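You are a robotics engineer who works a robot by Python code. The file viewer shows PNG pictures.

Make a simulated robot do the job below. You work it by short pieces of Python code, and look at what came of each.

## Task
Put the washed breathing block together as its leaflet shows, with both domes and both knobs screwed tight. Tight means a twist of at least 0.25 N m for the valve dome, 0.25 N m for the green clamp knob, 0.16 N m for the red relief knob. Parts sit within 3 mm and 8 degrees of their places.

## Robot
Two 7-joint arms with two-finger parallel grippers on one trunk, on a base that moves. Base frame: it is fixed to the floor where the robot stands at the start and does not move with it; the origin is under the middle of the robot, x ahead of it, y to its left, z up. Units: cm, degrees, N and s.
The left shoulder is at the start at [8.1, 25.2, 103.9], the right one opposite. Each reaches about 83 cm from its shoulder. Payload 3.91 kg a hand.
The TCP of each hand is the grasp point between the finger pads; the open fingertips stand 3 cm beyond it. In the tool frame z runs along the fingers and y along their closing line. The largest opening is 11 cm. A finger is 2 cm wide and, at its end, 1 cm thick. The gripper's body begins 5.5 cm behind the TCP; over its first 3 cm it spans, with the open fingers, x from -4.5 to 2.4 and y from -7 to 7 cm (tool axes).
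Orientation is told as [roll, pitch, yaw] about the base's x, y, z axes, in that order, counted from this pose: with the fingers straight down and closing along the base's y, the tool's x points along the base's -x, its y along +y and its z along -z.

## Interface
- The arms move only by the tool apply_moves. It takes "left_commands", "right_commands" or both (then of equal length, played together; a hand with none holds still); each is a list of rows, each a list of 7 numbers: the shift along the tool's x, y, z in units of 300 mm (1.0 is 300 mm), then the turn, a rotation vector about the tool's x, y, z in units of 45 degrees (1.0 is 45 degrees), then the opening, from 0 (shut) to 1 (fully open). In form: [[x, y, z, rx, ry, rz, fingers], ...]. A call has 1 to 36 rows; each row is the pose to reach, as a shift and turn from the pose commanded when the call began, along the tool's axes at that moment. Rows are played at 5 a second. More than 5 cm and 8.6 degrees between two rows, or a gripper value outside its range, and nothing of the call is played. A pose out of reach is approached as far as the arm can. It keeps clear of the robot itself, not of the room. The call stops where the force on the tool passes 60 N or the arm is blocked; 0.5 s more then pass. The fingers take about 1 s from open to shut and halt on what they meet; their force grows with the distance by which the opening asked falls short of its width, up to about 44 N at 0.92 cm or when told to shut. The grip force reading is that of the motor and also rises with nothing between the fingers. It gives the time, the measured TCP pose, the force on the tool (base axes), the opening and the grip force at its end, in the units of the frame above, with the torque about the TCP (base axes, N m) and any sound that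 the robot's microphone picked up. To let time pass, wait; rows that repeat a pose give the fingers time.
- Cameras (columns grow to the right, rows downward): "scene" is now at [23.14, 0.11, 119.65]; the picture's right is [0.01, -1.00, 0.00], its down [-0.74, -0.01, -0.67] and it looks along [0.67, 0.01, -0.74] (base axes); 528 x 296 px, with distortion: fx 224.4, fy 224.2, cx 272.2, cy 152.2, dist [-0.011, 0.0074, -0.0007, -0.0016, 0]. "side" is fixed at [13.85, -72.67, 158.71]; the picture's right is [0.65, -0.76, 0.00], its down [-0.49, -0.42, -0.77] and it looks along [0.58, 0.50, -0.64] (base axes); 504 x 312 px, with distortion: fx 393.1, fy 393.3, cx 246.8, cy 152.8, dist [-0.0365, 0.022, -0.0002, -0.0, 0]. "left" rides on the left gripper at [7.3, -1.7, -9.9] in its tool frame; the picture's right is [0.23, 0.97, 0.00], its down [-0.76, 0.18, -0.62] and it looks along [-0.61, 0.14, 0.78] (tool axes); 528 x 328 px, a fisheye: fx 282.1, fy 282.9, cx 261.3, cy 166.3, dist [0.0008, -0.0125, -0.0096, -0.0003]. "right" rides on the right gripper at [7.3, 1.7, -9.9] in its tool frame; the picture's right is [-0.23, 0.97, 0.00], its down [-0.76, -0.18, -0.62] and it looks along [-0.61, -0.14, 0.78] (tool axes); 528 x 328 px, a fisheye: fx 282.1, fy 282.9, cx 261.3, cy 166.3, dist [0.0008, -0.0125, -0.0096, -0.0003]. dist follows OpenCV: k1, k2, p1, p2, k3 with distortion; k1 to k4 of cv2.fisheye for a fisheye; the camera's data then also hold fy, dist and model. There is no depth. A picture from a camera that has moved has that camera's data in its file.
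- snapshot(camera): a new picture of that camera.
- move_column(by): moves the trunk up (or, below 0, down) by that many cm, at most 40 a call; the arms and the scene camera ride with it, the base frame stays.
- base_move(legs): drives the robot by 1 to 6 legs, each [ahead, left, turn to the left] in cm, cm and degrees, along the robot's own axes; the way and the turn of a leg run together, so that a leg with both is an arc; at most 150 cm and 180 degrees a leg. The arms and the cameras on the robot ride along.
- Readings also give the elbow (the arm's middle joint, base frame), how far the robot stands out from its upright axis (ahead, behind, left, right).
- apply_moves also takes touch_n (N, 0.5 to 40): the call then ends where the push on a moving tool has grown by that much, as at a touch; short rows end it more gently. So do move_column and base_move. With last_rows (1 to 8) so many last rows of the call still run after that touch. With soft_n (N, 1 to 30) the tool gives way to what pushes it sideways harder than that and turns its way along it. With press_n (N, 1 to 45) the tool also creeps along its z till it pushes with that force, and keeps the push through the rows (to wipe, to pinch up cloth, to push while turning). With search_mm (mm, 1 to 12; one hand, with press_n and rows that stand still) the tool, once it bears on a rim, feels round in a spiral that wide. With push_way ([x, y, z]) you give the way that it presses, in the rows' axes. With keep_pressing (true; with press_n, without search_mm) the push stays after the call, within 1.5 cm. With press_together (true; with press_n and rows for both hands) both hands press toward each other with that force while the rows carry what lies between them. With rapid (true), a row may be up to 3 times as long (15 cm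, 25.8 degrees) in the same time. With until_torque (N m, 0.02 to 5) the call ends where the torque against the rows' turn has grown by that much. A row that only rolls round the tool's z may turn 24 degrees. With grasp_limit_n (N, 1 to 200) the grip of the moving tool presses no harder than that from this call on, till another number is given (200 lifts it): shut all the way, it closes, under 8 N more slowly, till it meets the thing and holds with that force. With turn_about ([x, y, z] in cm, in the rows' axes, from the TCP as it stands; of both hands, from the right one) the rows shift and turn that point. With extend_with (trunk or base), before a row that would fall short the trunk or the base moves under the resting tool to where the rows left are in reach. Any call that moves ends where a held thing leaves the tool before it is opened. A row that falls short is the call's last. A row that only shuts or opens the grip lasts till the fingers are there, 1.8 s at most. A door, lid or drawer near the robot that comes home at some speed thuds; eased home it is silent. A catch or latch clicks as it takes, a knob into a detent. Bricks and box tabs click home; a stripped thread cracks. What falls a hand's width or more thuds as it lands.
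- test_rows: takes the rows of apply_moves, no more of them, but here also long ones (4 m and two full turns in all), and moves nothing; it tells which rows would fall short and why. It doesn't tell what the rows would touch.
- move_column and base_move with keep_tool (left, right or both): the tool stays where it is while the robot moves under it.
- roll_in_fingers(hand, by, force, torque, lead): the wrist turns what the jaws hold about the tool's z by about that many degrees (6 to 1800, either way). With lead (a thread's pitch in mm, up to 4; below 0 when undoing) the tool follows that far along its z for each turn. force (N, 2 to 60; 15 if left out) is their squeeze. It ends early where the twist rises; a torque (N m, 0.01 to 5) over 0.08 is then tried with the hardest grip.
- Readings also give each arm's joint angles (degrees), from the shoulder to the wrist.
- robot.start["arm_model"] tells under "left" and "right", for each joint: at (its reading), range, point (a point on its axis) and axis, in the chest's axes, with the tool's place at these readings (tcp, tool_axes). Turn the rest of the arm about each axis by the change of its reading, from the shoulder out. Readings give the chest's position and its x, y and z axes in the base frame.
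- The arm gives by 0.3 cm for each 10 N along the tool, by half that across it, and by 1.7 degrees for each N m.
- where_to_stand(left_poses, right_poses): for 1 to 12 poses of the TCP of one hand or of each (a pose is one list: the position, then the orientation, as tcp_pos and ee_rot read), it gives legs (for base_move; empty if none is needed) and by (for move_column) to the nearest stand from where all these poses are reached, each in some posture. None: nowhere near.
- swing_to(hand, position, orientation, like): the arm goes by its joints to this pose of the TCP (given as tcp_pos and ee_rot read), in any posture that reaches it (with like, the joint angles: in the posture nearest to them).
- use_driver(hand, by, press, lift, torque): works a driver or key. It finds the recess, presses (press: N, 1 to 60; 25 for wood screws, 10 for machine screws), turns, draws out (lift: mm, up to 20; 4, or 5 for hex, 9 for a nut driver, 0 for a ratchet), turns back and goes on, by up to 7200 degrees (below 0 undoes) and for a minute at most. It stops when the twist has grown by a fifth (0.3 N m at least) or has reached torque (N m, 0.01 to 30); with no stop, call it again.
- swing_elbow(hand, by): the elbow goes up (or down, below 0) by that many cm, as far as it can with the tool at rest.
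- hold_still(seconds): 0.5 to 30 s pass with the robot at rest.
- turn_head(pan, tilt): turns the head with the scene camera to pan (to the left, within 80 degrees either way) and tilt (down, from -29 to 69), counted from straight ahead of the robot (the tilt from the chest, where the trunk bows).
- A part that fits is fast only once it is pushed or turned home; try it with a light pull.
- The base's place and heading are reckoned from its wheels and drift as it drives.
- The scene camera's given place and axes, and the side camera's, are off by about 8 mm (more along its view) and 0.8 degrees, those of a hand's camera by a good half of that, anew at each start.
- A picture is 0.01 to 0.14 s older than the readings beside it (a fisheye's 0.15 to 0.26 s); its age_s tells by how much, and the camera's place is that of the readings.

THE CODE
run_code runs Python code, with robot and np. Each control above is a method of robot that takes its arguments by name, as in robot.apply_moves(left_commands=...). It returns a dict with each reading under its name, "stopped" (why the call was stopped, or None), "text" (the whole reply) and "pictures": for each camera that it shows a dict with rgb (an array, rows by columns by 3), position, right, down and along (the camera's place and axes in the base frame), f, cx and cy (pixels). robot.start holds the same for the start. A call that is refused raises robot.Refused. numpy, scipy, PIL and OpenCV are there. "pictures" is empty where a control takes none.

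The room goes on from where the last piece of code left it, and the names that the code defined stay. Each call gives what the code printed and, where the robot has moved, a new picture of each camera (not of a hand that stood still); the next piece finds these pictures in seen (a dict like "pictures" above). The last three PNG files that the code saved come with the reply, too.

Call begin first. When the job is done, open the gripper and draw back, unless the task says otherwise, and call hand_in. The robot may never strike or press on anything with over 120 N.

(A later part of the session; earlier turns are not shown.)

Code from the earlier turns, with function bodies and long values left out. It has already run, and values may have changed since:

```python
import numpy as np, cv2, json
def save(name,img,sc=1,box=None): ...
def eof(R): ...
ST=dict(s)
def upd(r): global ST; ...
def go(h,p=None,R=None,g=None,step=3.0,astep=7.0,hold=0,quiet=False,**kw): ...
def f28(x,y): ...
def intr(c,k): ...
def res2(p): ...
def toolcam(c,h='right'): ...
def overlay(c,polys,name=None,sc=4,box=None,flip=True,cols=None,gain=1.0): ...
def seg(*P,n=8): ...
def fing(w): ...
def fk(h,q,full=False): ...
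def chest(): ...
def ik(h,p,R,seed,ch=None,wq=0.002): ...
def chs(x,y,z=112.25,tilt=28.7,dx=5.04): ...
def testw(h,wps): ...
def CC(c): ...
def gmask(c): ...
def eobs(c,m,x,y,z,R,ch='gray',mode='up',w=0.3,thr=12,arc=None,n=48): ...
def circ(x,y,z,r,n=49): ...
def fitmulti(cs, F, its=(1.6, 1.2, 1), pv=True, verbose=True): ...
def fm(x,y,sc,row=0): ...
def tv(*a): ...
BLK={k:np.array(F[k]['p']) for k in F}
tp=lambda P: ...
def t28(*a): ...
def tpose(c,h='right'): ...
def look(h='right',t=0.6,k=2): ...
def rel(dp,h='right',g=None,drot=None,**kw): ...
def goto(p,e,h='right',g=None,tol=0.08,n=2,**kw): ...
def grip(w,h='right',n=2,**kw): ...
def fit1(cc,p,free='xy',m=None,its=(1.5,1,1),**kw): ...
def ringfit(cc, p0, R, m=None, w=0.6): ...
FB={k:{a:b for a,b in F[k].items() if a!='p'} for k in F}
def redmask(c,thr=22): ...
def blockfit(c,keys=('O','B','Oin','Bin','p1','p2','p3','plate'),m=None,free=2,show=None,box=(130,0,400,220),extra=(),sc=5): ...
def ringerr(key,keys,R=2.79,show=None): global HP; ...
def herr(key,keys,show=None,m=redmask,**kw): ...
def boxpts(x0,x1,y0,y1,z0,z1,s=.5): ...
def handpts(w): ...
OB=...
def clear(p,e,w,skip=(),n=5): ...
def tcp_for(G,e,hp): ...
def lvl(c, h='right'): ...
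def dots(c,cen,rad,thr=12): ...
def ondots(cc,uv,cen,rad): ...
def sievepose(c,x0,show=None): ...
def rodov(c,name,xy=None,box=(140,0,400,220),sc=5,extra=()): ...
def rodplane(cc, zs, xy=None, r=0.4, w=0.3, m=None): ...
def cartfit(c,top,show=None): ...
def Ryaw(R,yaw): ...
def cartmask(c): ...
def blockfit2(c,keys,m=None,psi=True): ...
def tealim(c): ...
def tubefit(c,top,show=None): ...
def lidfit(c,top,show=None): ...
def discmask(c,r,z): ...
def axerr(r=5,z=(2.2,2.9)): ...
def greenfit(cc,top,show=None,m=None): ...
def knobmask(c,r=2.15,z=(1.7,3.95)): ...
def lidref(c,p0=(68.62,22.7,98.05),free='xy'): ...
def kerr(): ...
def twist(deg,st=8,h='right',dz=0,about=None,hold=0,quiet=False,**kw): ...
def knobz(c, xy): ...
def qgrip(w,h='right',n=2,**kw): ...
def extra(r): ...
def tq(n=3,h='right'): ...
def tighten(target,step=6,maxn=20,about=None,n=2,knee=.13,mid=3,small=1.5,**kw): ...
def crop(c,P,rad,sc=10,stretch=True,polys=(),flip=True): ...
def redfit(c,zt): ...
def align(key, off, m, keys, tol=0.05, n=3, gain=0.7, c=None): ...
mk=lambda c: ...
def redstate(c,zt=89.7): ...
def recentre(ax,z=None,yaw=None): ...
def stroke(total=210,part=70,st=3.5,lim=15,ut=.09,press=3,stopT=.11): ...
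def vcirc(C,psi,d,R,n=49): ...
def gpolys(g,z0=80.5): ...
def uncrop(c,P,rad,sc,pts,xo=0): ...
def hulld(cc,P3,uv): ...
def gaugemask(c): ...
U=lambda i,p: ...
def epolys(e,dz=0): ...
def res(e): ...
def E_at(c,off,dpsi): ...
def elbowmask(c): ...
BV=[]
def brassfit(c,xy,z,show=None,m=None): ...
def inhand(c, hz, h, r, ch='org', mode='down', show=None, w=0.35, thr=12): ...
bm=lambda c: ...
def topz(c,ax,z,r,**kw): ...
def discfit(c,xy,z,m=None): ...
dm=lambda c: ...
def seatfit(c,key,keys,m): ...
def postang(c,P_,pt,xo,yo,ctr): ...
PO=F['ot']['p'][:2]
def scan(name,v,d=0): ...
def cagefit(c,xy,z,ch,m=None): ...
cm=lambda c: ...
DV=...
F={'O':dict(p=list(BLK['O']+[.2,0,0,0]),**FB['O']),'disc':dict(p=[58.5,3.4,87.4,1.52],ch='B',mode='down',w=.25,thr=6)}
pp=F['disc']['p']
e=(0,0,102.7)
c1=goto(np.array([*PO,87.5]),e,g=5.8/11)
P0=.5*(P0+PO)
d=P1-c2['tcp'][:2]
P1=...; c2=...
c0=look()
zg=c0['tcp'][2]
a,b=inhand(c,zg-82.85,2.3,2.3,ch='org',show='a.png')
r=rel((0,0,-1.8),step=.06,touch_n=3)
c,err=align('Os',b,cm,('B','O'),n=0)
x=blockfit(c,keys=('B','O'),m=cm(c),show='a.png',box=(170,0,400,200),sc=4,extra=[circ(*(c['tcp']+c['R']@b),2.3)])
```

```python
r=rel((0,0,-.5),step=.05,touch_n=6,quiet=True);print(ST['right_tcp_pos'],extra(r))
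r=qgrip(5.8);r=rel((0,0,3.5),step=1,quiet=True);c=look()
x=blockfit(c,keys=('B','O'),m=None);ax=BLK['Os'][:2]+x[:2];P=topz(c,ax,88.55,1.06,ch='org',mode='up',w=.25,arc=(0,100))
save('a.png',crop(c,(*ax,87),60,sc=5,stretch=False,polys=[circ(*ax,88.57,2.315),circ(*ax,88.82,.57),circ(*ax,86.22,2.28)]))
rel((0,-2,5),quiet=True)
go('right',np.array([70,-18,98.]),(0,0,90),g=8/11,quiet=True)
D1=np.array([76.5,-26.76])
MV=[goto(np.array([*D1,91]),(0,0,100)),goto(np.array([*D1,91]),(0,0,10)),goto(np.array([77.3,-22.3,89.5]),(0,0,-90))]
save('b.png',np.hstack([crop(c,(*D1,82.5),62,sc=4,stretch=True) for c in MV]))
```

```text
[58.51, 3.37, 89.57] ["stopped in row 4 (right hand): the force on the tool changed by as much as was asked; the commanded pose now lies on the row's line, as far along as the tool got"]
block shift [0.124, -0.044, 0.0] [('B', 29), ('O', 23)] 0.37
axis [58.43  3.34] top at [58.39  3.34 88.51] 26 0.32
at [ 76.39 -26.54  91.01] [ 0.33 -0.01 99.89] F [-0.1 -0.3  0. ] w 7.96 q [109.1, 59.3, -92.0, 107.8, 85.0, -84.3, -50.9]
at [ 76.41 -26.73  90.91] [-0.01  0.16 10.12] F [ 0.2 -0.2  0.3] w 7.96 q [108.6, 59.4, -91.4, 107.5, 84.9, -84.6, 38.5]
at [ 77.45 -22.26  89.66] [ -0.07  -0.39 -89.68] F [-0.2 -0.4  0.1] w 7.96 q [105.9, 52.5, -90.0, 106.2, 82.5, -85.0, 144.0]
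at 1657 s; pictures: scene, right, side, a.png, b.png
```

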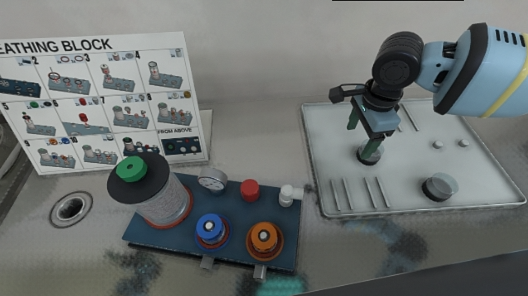

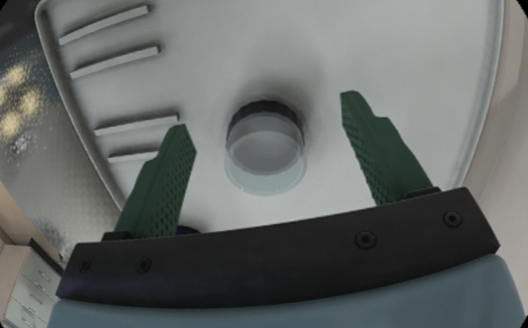

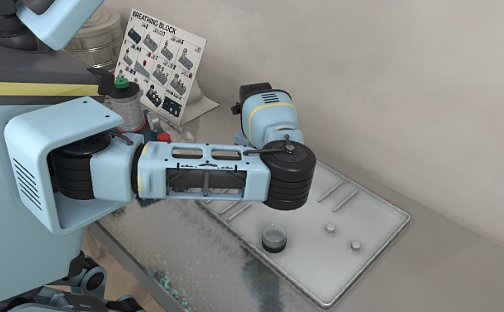

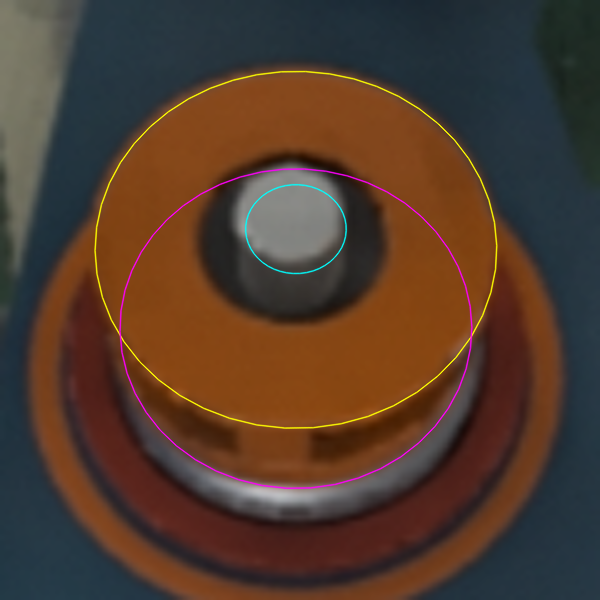

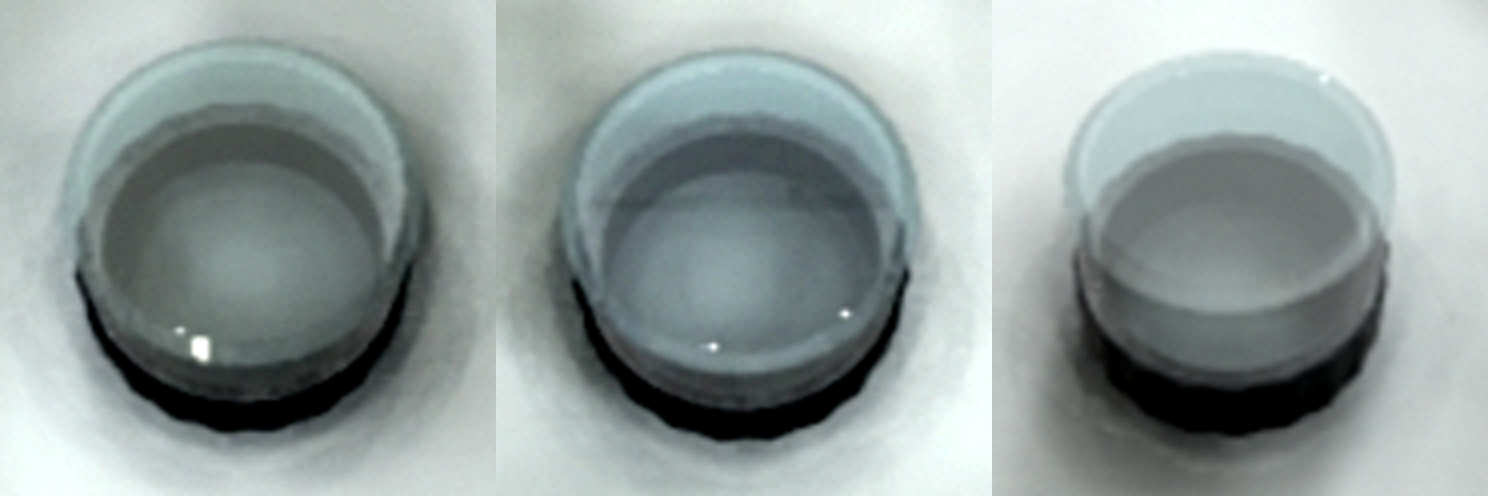

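```python
F={'cb':dict(p=[*D1,80.5,3.05],ch='gray',mode='up',w=.35,arc=(0,70),fix='z'),
   'top':dict(p=[*D1,84.7,2.9],ch='teal',mode='down',w=.35,arc=(95,180),thr=3),
   'ct':dict(p=[*D1,82.2,2.95],ch='gray',mode='down',w=.3,arc=(0,60),thr=8),
   'ci':dict(p=[*D1,82.2,2.6],ch='gray',mode='up',w=.18,arc=(110,180),thr=5),
   'cib':dict(p=[*D1,80.5,2.6],ch='gray',mode='down',w=.25,arc=(120,180),thr=5,fix='z')}
cs=fitmulti(MV,F)
save('b.png',np.hstack([crop(c,(*D1,82.5),62,sc=4,stretch=True,polys=[circ(*F[k]['p']) for k in F]) for c in MV]))
save('a.png',crop(MV[2],(*D1,82.5),52,sc=9,stretch=False))
```

```text
cb [ 76.49 -26.73  80.5    2.91] [(0, 19, 0.3), (1, 19, 0.4), (2, 18, 0.3)]
top [ 76.5  -26.71  84.66   2.83] [(0, 23, 0.2), (1, 23, 0.2), (2, 22, 0.2)]
ct [ 76.5  -26.72  82.2    2.8 ] [(0, 16, 0.1), (1, 16, 0.1), (2, 16, 0.2)]
ci [ 76.48 -26.74  82.29   2.47] [(0, 19, 0.1), (1, 19, 0.1), (2, 18, 0.2)]
cib [ 76.49 -26.74  80.5    2.52] [(0, 13, 0.1), (1, 12, 0.2)]
at 1657 s; pictures: b.png, a.png
```

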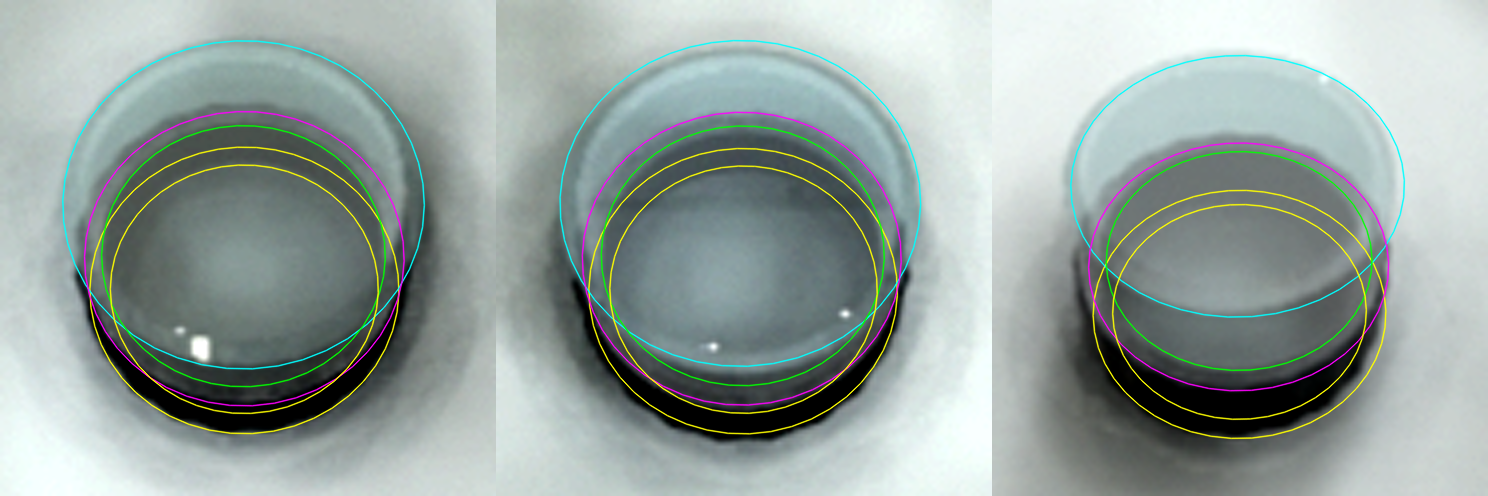

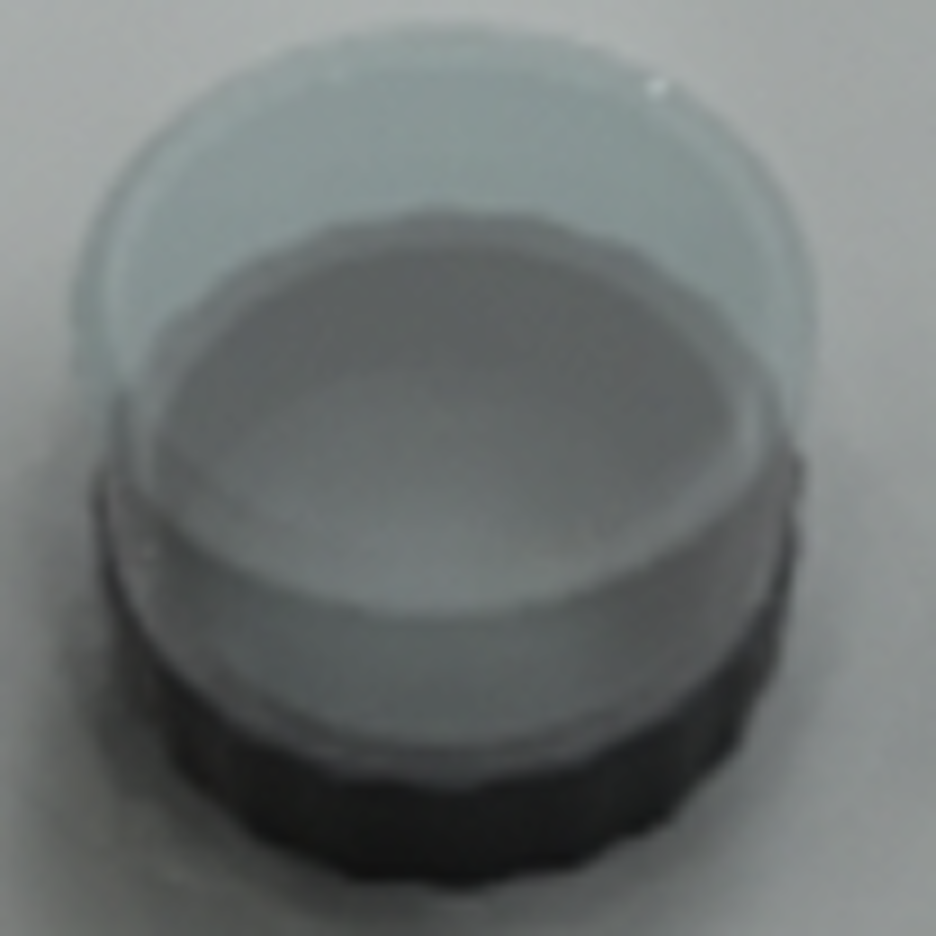

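```python
D1=np.array([76.5,-26.72])
def domefit(c,xy,zb,m=None,verbose=True):
    cc=CC(c);m=gmask(c) if m is None else m
    a=fit1(cc,[*xy,zb,2.91],'xy',m=m,ch='gray',mode='up',w=.3,arc=(0,70),thr=8)
    b=fit1(cc,[*xy,zb+1.79,2.47],'xy',m=m,ch='gray',mode='up',w=.18,arc=(100,180),thr=4)
    t=fit1(cc,[*xy,zb+4.16,2.83],'xy',m=m,ch='teal',mode='down',w=.3,arc=(90,180),thr=3)
    if verbose: print('dome bottom',a,'collar inner',b,'top',t)
    return a[0],b[0],t[0]
go('right',np.array([*D1,91.]),(0,0,20),quiet=True);go('right',np.array([*D1,91.]),(0,0,120),quiet=True)
e=(0,0,185)
c1=goto(np.array([*D1,89.]),e,g=7.3/11);A=domefit(c1,D1,80.5)
c2=goto(np.array([*D1,84.0]),e,step=.6,touch_n=3);A=domefit(c2,D1,80.5)
save('a.png',crop(c2,(*D1,82.5),100,sc=4,stretch=False,polys=[circ(*p) for p in A]))
```

```text
at [ 76.61 -26.54  88.91] [   0.24   -0.18 -175.03] F [ 0.7 -0.6 -0.4] w 7.36 q [108.6, 58.5, -95.0, 106.7, 83.7, -81.3, -135.9]
dome bottom (array([ 76.59, -26.72,  80.5 ,   2.91]), 18, 0.85) collar inner (array([ 76.56, -26.73,  82.29,   2.47]), 22, 0.14) top (array([ 76.57, -26.72,  84.66,   2.83]), 24, 0.33)
at [ 76.61 -26.76  84.01] [  -0.29   -0.05 -174.98] F [ 0.6  0.2 -0.2] w 7.36 q [104.0, 57.3, -97.5, 103.9, 80.2, -75.1, -136.7]
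dome bottom (array([ 76.6 , -26.77,  80.5 ,   2.91]), 18, 1.0) collar inner (array([ 76.6 , -26.78,  82.29,   2.47]), 16, 0.69) top (array([ 76.58, -26.73,  84.66,   2.83]), 18, 1.3)
at 1672 s; pictures: scene, right, side, a.png
```

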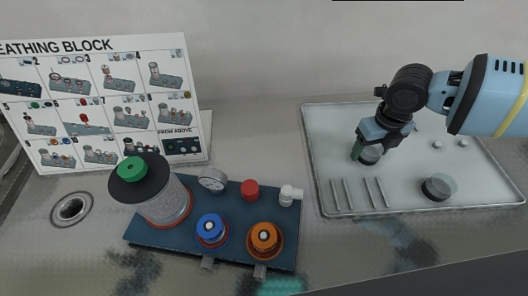

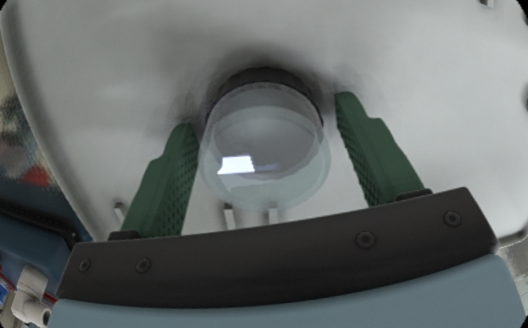

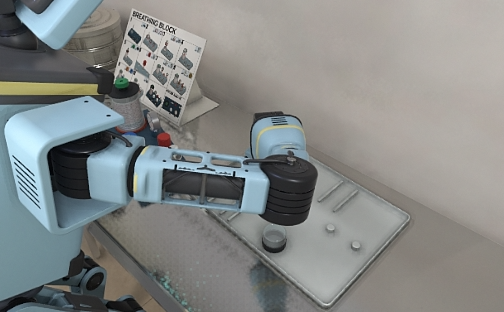

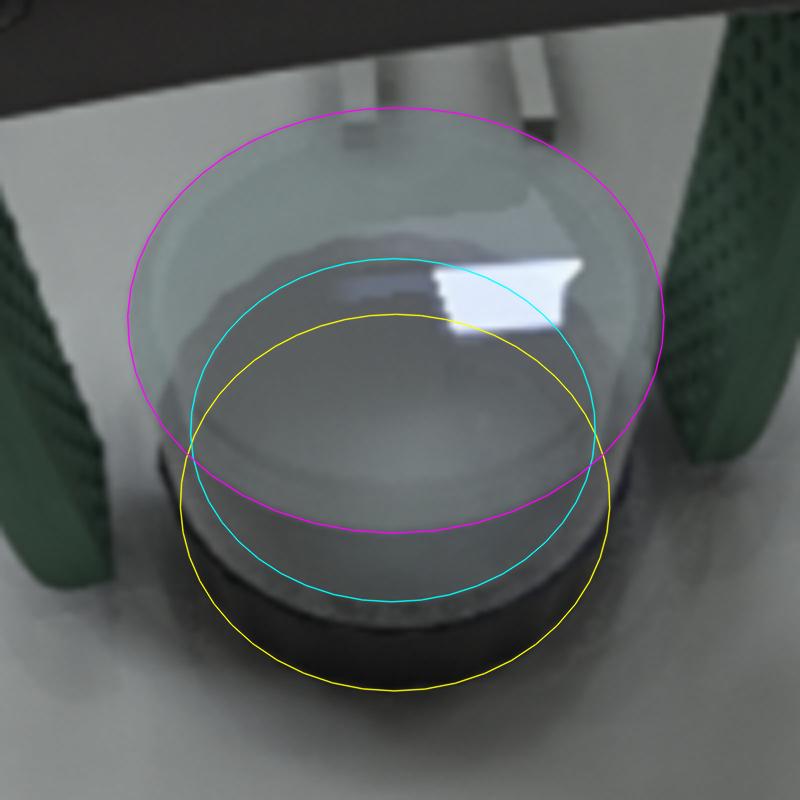

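```python
qgrip(6.5);grip(0,grasp_limit_n=15);c0=look();print(c0['tcp'],eof(c0['R']),c0['F'],c0['w']);zg=c0['tcp'][2]
c=goto(np.array([*c0['tcp'][:2],91]),eof(c0['R']),step=1.2);OB.pop('dome1')
def domein(c,hb):
    t=c['tcp'];A=domefit(c,t[:2],t[2]-hb,verbose=False);o=[(p[:3]-t)@c['R'] for p in A];print('in hand',np.round(o,3).tolist());return A,o
domein(c0,zg-80.5);A,o=domein(c,zg-80.5)
save('a.png',crop(c,c['tcp']-[0,0,1.5],100,sc=4,stretch=False,polys=[circ(*p) for p in A]))
print(testw('right',[((68,-15,99),(0,0,190)),((58.5,3.3,99),(0,0,200)),((58.5,3.3,88.6),(0,0,215)),((58.5,3.3,88.6),(0,0,110)),((58.5,3.3,88.6),(0,0,5))]))
print(min((clear(np.array([58.5,3.3,88.6]),(0,0,yaw),7.2,skip=('O',),n=1)[0],yaw) for yaw in range(0,225,10)))
```

```text
right pos [76.65, -26.87, 84.0] rot [-0.3, 0.0, -175.0] F [-0.3, 0.1, 0.6] T [0.02, -0.02, 0.0] w 5.82 gf 12.9 q [104.0, 57.3, -97.5, 103.9, 80.2, -75.1, -136.7]
t 1674.2 stopped None ["right joints allow a turn about the tool's z of: [310.0, -30.0]"]
[ 76.61 -26.77  84.  ] [  -0.24   -0.05 -174.99] [-0.4  0.  -0.9] 5.82
at [ 76.56 -26.96  91.  ] [  -0.25    0.04 -174.97] F [ 0.1 -0.6 -0.4] w 5.82 q [111.3, 59.5, -94.9, 107.4, 86.0, -82.7, -136.6]
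in hand [[-0.016, 0.052, 3.498], [-0.01, 0.043, 1.708], [-0.021, -0.014, -0.662]]
in hand [[-0.046, 0.023, 3.498], [0.028, 0.045, 1.708], [-0.009, -0.011, -0.662]]
right hand would fall short: row 22 (row 22: joint 7 at its end (1 is at the shoulder); short by 0.1 cm and 77.0 degrees; another posture of the arm reaches the last pose; with extend_with the robot looks for a place from which the rows are in reach)
((2.32, 'f+', 'p3'), 220)
at 1679 s; pictures: scene, right, side, a.png
```

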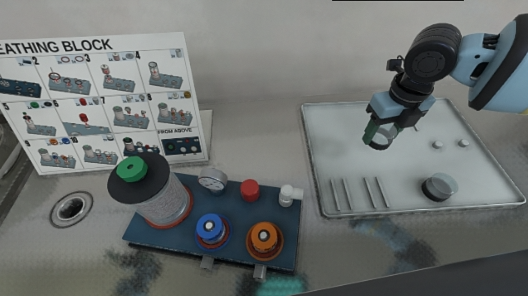

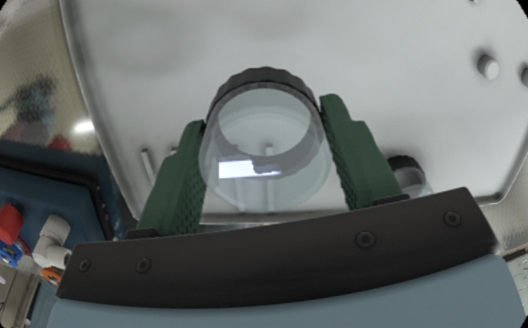

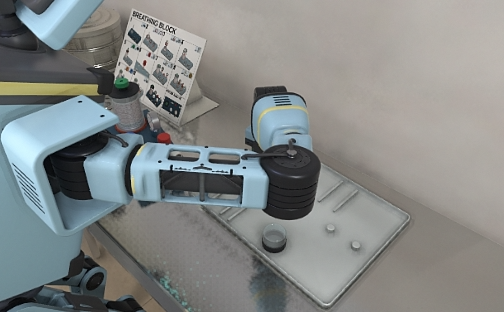

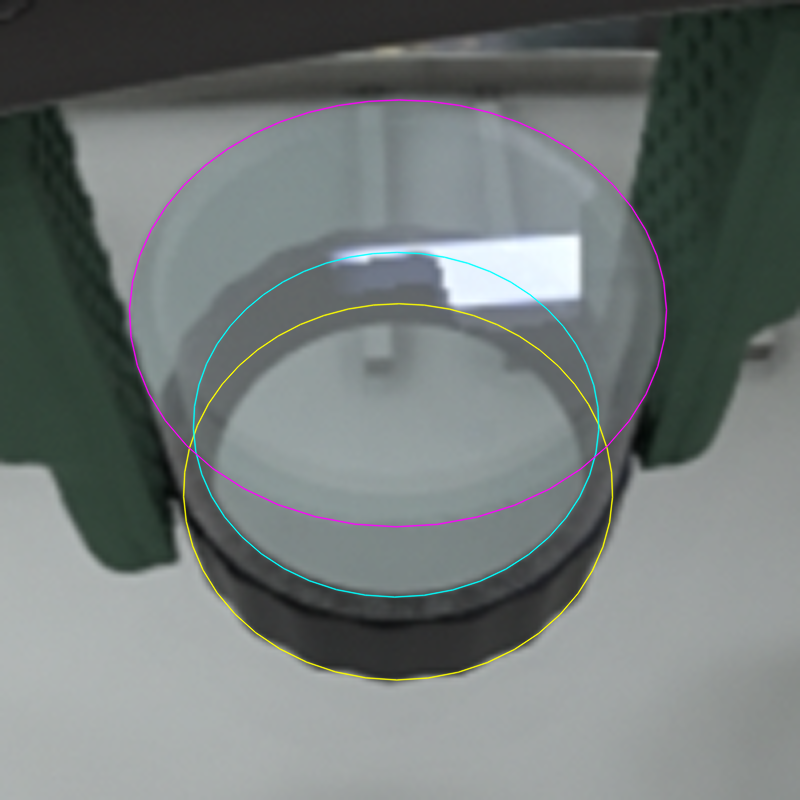

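```python
go('right',np.array([68,-15,99.]),(0,0,190),quiet=True)
go('right',np.array([59,-1,99.]),(0,0,190),quiet=True)
c=goto(np.array([58.5,3.33,96.]),(0,0,190),step=2,touch_n=5)
om=lambda c:discmask(c,3.1,(-.8,3.6))
x=blockfit(c,keys=('B','O'),m=om(c))
c=goto(np.array([*(BLK['O'][:2]+x[:2]),92.6]),(0,0,190),step=1,touch_n=3)
do=(0,0.02,3.5)
c,err=align('O',do,om,('B','O'),c=c,tol=.06)
x=blockfit(c,keys=('B','O'),m=om(c),show='a.png',box=(130,0,400,230),sc=4,extra=[circ(*(c['tcp']+c['R']@do),2.91),circ(*(c['tcp']+c['R']@do)[:2],88.57,2.315)])
```

```text
at [58.46  3.39 96.07] [   0.23   -0.24 -169.99] F [ 0.2  0.2 -0.7] w 5.82 q [117.3, 14.4, -92.6, 127.2, 90.8, -87.2, -77.1]
block shift [0.226, -0.082, 0.0] [('B', 25)] 0.18
at [58.54  3.45 92.63] [  -0.3    -0.08 -170.02] F [ 0.6 -0.1  0.1] w 5.82 q [114.3, 14.4, -97.0, 126.7, 85.1, -84.4, -77.3]
block shift [0.138, -0.059, 0.0] [('B', 32)] 0.28
  err [-0.107, -0.111] tcp [58.54  3.45 92.63]
block shift [0.198, -0.083, 0.0] [('B', 32)] 0.25
  err [-0.091, -0.022] tcp [58.58  3.34 92.5 ]
block shift [0.125, -0.087, 0.0] [('B', 32)] 0.25
  err [0.028, -0.043] tcp [58.39  3.35 92.49]
block shift [0.125, -0.087, 0.0] [('B', 32)] 0.25
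at 1695 s; pictures: scene, right, side, a.png
```

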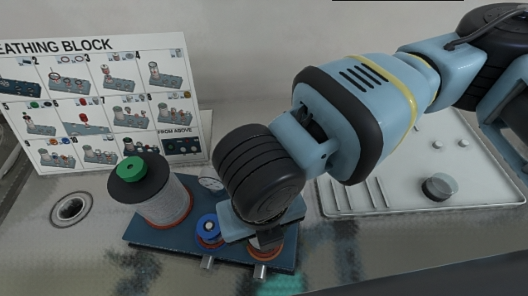

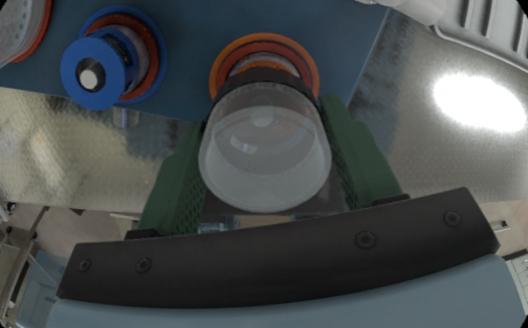

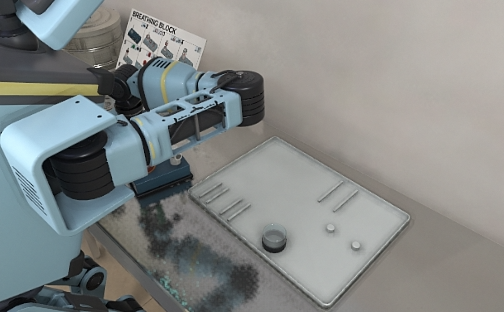

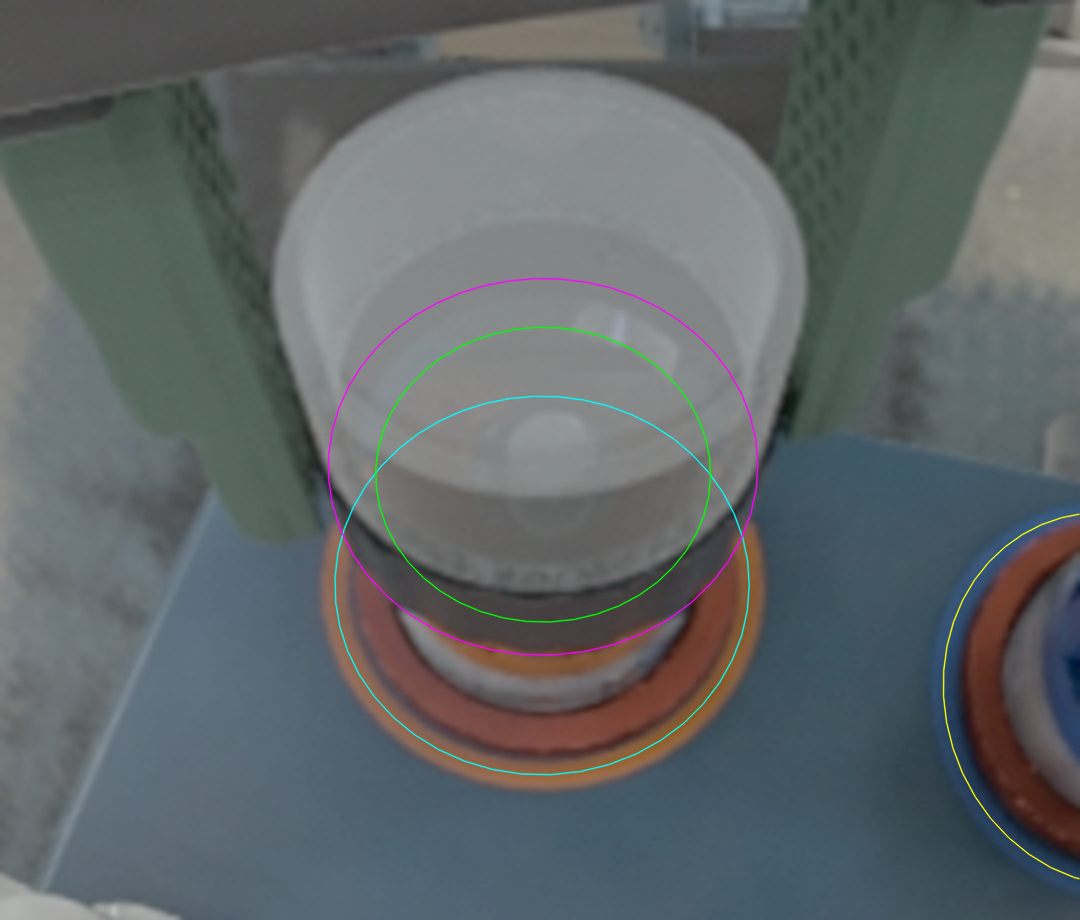

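```python
for k,kk,ch in (('Oo','O','org'),('Bo','B','blue')):
    out=[]
    for cq in DV+BV:
        p0,n0,e0=fit1(CC(cq),BLK[kk]+[.2,0,0,0],'xy',m=gmask(cq),**FB[kk])
        p1,n1,e1=fit1(CC(cq),[*p0[:3],3.68],'xyr',m=gmask(cq),ch=ch,mode='down',w=.2,thr=10)
        if n0>25 and n1>25: out.append(np.r_[p1[:2]-p0[:2],p1[3],e1])
    print(k,np.round(out,3).tolist())
    BLK[k]=np.r_[BLK[kk][:3],np.median(np.array(out)[:,2])];FB[k]=dict(ch=ch,mode='down',w=.2,thr=10)
c,err=align('O',do,om,('Oo','Bo'),c=c,tol=.05)
```

```text
Oo [[0.019, -0.005, 3.683, 0.06], [0.016, 0.033, 3.678, 0.06], [-0.046, 0.036, 3.709, 0.07], [0.031, 0.001, 3.686, 0.06], [0.015, 0.032, 3.69, 0.06]]
Bo [[0.011, 0.005, 3.71, 0.17], [0.008, 0.029, 3.729, 0.25], [0.001, -0.002, 3.708, 0.16]]
block shift [0.135, -0.074, 0.0] [('Oo', 24), ('Bo', 36)] 0.31
  err [0.038, -0.029] tcp [58.39  3.35 92.49]
at 1695 s; pictures: none, as the robot has not moved
```

```python
OK_=('Oo','Bo')
r=rel((0.02,-0.01,-2.3),step=.08,touch_n=3,quiet=True);print(ST['right_tcp_pos'],ST['right_wrist_force'],extra(r))
c,err=align('O',do,om,OK_,n=0 if r['stopped'] else 2,tol=.05);print(c['F'],c['T'])
if not r['stopped']:
    r=rel((0,0,-1.5),step=.06,touch_n=4,quiet=True);print(ST['right_tcp_pos'],ST['right_wrist_force'],extra(r))
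    c,err=align('O',do,om,OK_,n=0);print(c['F'],c['T'])
A,o=domein(c,3.5)
x=blockfit(c,keys=OK_,m=om(c),show='a.png',box=(130,0,400,230),sc=4,extra=[circ(*(c['tcp']+c['R']@do),2.91)])
```

```text
[58.65, 3.41, 90.27] [-0.6, 0.1, -0.6] []
block shift [0.233, -0.051, 0.0] [('Oo', 21), ('Bo', 37)] 0.31
  err [-0.112, -0.087] tcp [58.64  3.43 90.24]
block shift [0.197, -0.109, 0.0] [('Oo', 22), ('Bo', 38)] 0.33
  err [-0.011, 0.013] tcp [58.5   3.27 90.27]
[ 0.4 -1.3 -1. ] [ 0.   -0.03  0.02]
[58.63, 3.35, 89.76] [0.3, 0.2, -1.0] ["stopped in row 14 (right hand): the force on the tool changed by as much as was asked; the commanded pose now lies on the row's line, as far along as the tool got"]
block shift [0.194, -0.007, 0.0] [('Oo', 22), ('Bo', 38)] 0.4
  err [0.007, 0.04] tcp [58.49  3.35 89.75]
[ 0.3 -0.4 -1.2] [-0.02  0.04  0.02]
few points 4
few points 4
in hand [[0.414, -0.26, 3.5], [0.003, 0.008, 1.71], [-0.001, -0.003, -0.66]]
block shift [0.194, -0.007, 0.0] [('Oo', 22), ('Bo', 38)] 0.4
at 1707 s; pictures: scene, right, side, a.png
```

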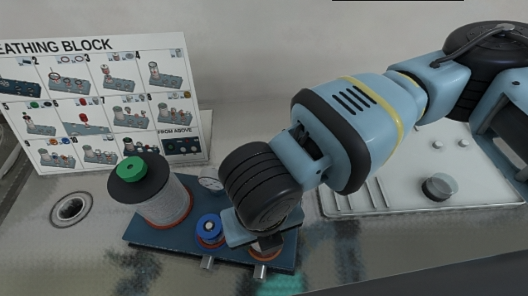

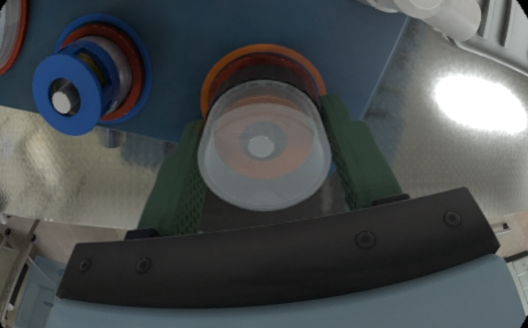

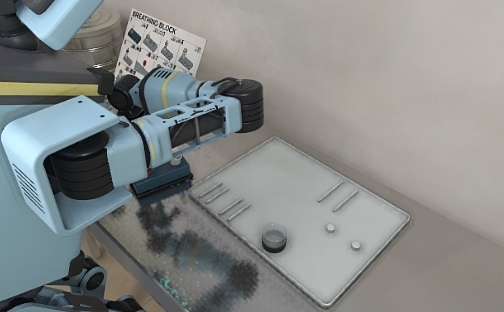

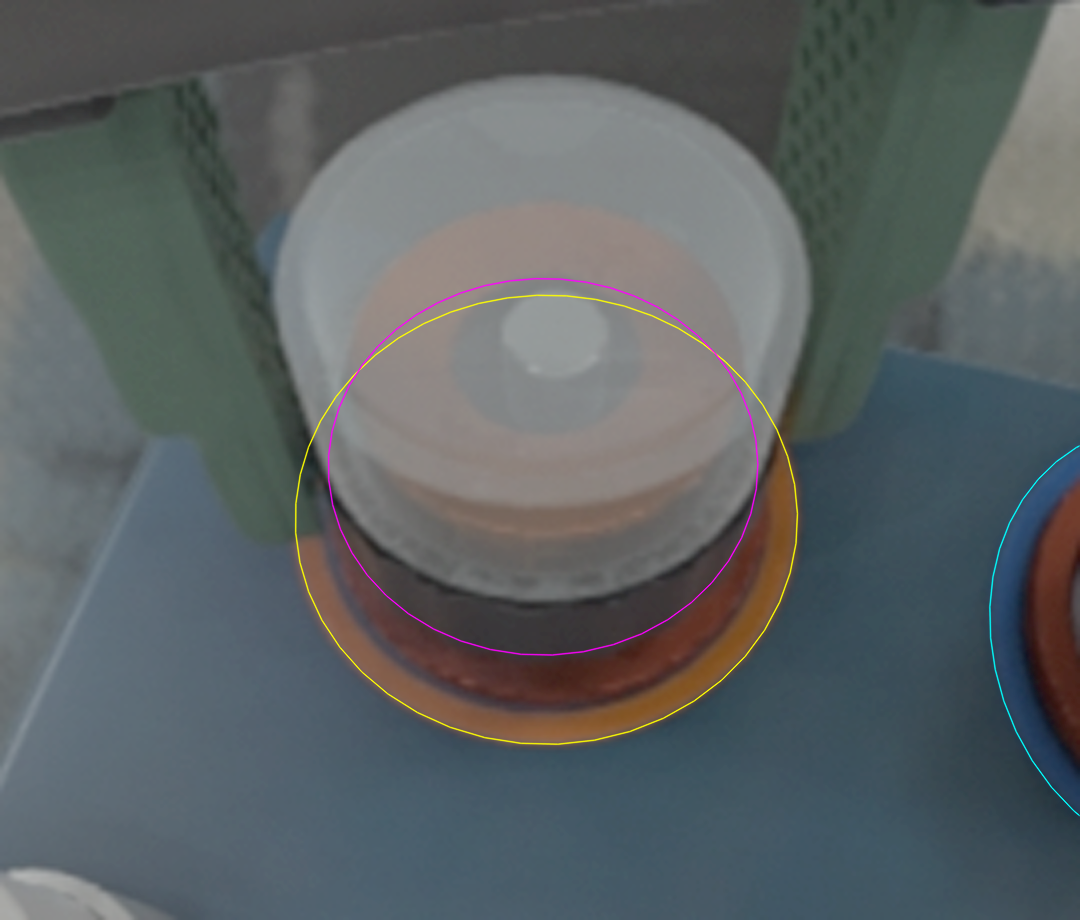

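```python
for i in range(3):
    r=twist(60,st=4,press_n=4,until_torque=.15,quiet=True);T,Fm=tq(2)
    print(ST['right_tcp_pos'],ST['right_ee_rot'],'T',T,'F',Fm,ST['right_gripper_width'],extra(r))
    if r['stopped']: break
c,err=align('O',do,om,OK_,n=0);print(ST['right_elbow'])
x=blockfit(c,keys=OK_,m=om(c),show='a.png',box=(130,0,400,230),sc=4,extra=[circ(*(c['tcp']+c['R']@do),2.91),circ(*(c['tcp']+c['R']@[0,0,-.66]),2.83)])
```

```text
[58.63, 3.39, 89.71] [-0.2, -0.3, 130.0] T [-0.01 -0.01  0.05] F [ 0.6 -0.6  2.9] 5.82 []
[58.51, 3.36, 89.52] [0.2, -0.4, 70.1] T [-0.01 -0.15  0.01] F [2.55 1.75 2.75] 5.82 []
[58.59, 3.29, 89.48] [0.2, -0.1, 10.1] T [-0.04 -0.04  0.05] F [ 3.25 -0.5   3.3 ] 5.82 []
block shift [0.34, -0.031, 0.0] [('Oo', 22), ('Bo', 24)] 0.35
  err [0.02, -0.01] tcp [58.62  3.33 89.5 ]
[65.45, -26.27, 103.91]
block shift [0.34, -0.031, 0.0] [('Oo', 22), ('Bo', 24)] 0.35
at 1721 s; pictures: scene, right, side, a.png
```

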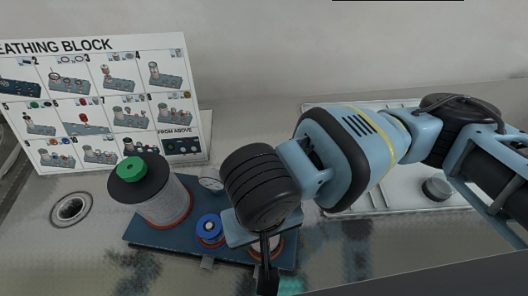

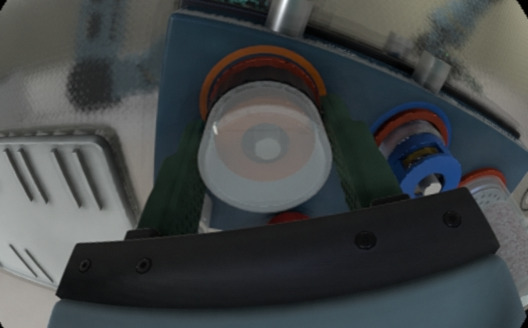

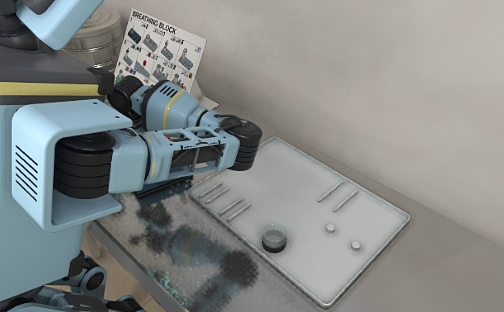

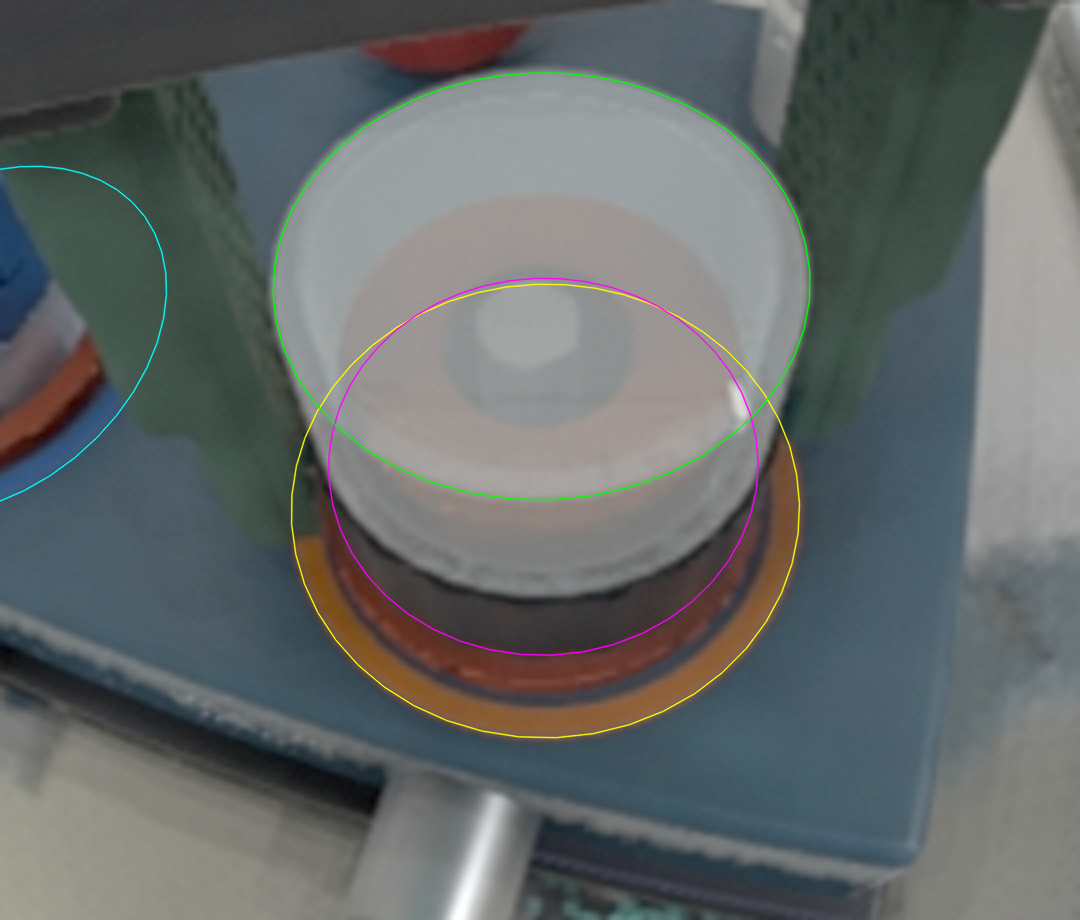

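```python
def domestate(c,key,zb):
    x=blockfit(c,keys=OK_,m=discmask(c,3.1,(-.8,3.6)));ax=BLK[key][:2]+x[:2];cc=CC(c)
    q,n,e=fit1(cc,[*ax,zb+1.7,2.8],'xy',m=gmask(c),ch='gray',mode='down',w=.3,arc=(0,60),thr=8);o=np.array(cc['position']);d=q[:3]-o
    t=np.dot(ax-o[:2],d[:2])/np.dot(d[:2],d[:2]);P=o+d*t;print('axis',ax,'dome bottom',P-[0,0,1.7],n,e,'tcp',c['tcp'],'elbow',ST['right_elbow'][2]);return ax,P[2]-1.7
qgrip(7.0);twist(-108,st=15,quiet=True)
r=upd(robot.swing_elbow(hand='right',by=10))
twist(-108,st=15,quiet=True);c=look();ax,zb=domestate(c,'O',86.0)
for k in range(2):
    recentre(ax,zb+3.6)
    done,stp=stroke(total=180,part=45,st=3,ut=.12,stopT=.14)
    if stp: break
    qgrip(7.0);twist(-180,st=18,quiet=True);c=look();ax,zb=domestate(c,'O',zb-.12)
```

```text
block shift [0.266, -0.048, 0.0] [('Oo', 22), ('Bo', 14)] 0.44
axis [58.56  3.34] dome bottom [58.57  3.33 85.99] 16 0.27 tcp [58.44  3.39 89.3 ] elbow 120.46
 grip w 5.76 (array([-0.03, -0.01, -0.03]), array([-2.3,  1.1, -0.2]))
   45 [58.65, 3.34, 89.63] [-0.2, -0.4, -178.6] T [-0.02  0.02  0.03] F [-2.7   0.15  3.35] 5.76 []
   90 [58.54, 3.22, 89.56] [-0.1, -0.5, 136.2] T [0.03 0.06 0.04] F [-0.45  2.5   2.5 ] 5.75 []
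   135 [58.53, 3.22, 89.52] [0.0, -0.3, 91.3] T [-0.02  0.03  0.03] F [-0.4  0.2  2.5] 5.75 []
   180 [58.54, 3.31, 89.47] [0.1, -0.2, 46.2] T [0.   0.03 0.03] F [-2.65  0.8   0.2 ] 5.75 []
block shift [0.215, -0.048, 0.0] [('Oo', 24), ('Bo', 15)] 0.39
axis [58.51  3.34] dome bottom [58.52  3.33 85.86] 16 0.29 tcp [58.56  3.33 89.34] elbow 118.74
 grip w 5.8 (array([ 0.02, -0.02, -0.01]), array([-0.5,  0.2,  0.7]))
   45 [58.66, 3.24, 89.6] [0.1, 0.0, -178.5] T [0.03 0.01 0.04] F [ 0.75 -0.3   2.6 ] 5.77 []
   90 [58.52, 3.39, 89.62] [0.1, 0.0, 136.4] T [-0.02 -0.01  0.03] F [-0.2  -0.3   2.85] 5.77 []
   135 [58.55, 3.38, 89.59] [0.1, -0.4, 91.3] T [0.01 0.04 0.03] F [0.8  2.35 2.35] 5.77 []
   180 [58.5, 3.35, 89.4] [0.1, -0.5, 46.2] T [ 0.03 -0.04  0.04] F [1.15 3.3  3.65] 5.75 []
block shift [0.205, -0.084, 0.0] [('Oo', 22), ('Bo', 15)] 0.43
axis [58.5   3.31] dome bottom [58.51  3.29 85.74] 16 0.31 tcp [58.49  3.24 89.25] elbow 117.06
at 1776 s; pictures: scene, right, side
```

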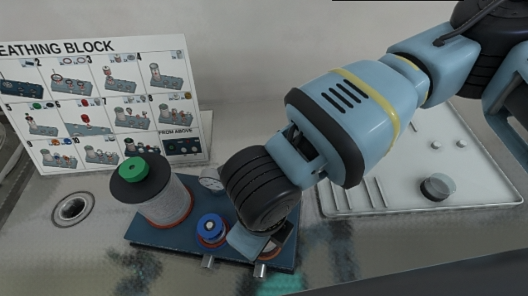

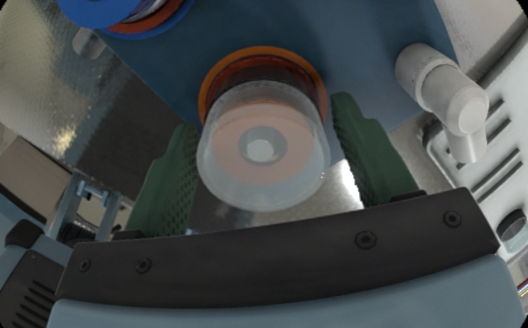

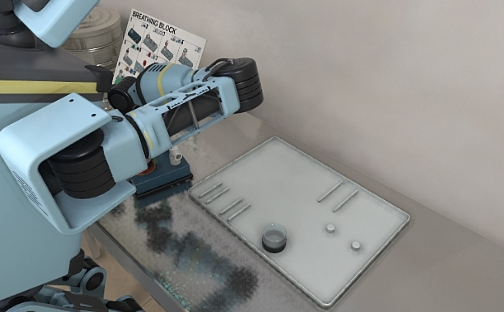

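```python
for k in range(3):
    recentre(ax,zb+3.6)
    done,stp=stroke(total=180,part=45,st=3 if k<2 else 2,ut=.12,stopT=.12)
    if stp: break
    qgrip(7.0);twist(-180,st=18,quiet=True);c=look();ax,zb=domestate(c,'O',zb-.12)
```

```text
grip w 5.76 (array([-0.02,  0.  ,  0.02]), array([ 2.4, -1.2,  0.4]))
   45 [58.53, 3.22, 89.28] [-0.1, 0.3, -178.8] T [ 0.01 -0.01  0.05] F [ 2.5 -0.7  2.6] 5.76 []
   90 [58.57, 3.37, 89.28] [-0.2, 0.2, 136.4] T [-0.04 -0.06  0.05] F [ 3.2  -1.15  2.6 ] 5.78 []
   135 [58.57, 3.37, 89.24] [-0.1, 0.2, 91.3] T [ 0.01 -0.01  0.07] F [0.85 0.55 2.6 ] 5.78 []
   180 [58.52, 3.45, 89.16] [-0.1, 0.2, 46.1] T [-0.01 -0.01  0.05] F [ 1.25 -0.75  3.1 ] 5.78 []
block shift [0.239, -0.11, 0.0] [('Oo', 22), ('Bo', 15)] 0.45
axis [58.53  3.28] dome bottom [58.54  3.27 85.6 ] 16 0.28 tcp [58.52  3.3  89.  ] elbow 115.45
 grip w 5.76 (array([0.03, 0.01, 0.  ]), array([ 2.8, -0.8,  0.1]))
   45 [58.66, 3.42, 89.26] [0.0, 0.2, -178.8] T [ 0.05 -0.02  0.03] F [ 3.6 -2.   2.2] 5.74 []
   89 [58.61, 3.44, 89.2] [0.1, 0.2, 136.4] T [ 0.01 -0.04  0.03] F [ 1.45 -3.9   2.9 ] 5.74 []
   135 [58.58, 3.44, 89.26] [0.0, 0.1, 91.1] T [-0.01 -0.03 -0.01] F [ 0.15 -3.75  2.7 ] 5.74 []
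   180 [58.58, 3.44, 89.22] [-0.1, 0.1, 46.0] T [-0.04 -0.03  0.06] F [ 1.3 -0.7  3.2] 5.74 []
block shift [0.222, -0.131, 0.0] [('Oo', 22), ('Bo', 15)] 0.42
axis [58.51  3.26] dome bottom [58.52  3.26 85.49] 16 0.28 tcp [58.42  3.3  89.11] elbow 114.22
 grip w 5.75 (array([-0.04,  0.  ,  0.01]), array([ 0.9, -0.3,  0.1]))
   45 [58.68, 3.37, 89.11] [-0.2, 0.0, -178.7] T [0.   0.01 0.04] F [-0.35 -2.85  3.6 ] 5.74 []
   90 [58.7, 3.35, 89.02] [-0.1, 0.0, 136.4] T [ 0.03 -0.01  0.05] F [-0.85 -5.2   3.8 ] 5.74 []
   135 [58.55, 3.16, 88.92] [0.2, 0.1, 91.4] T [-0.15  0.01  0.06] F [-2.95 -4.9   2.95] 5.74 []
   172 [58.49, 3.36, 89.02] [0.3, 0.5, 53.7] T [-0.07  0.01 -0.03] F [ 0.2  -0.25 -0.1 ] 5.74 ['stopped in row 20 (right hand): the torque grew by the amount asked; the commanded pose is now the measured one']
at 1850 s; pictures: scene, right, side
```

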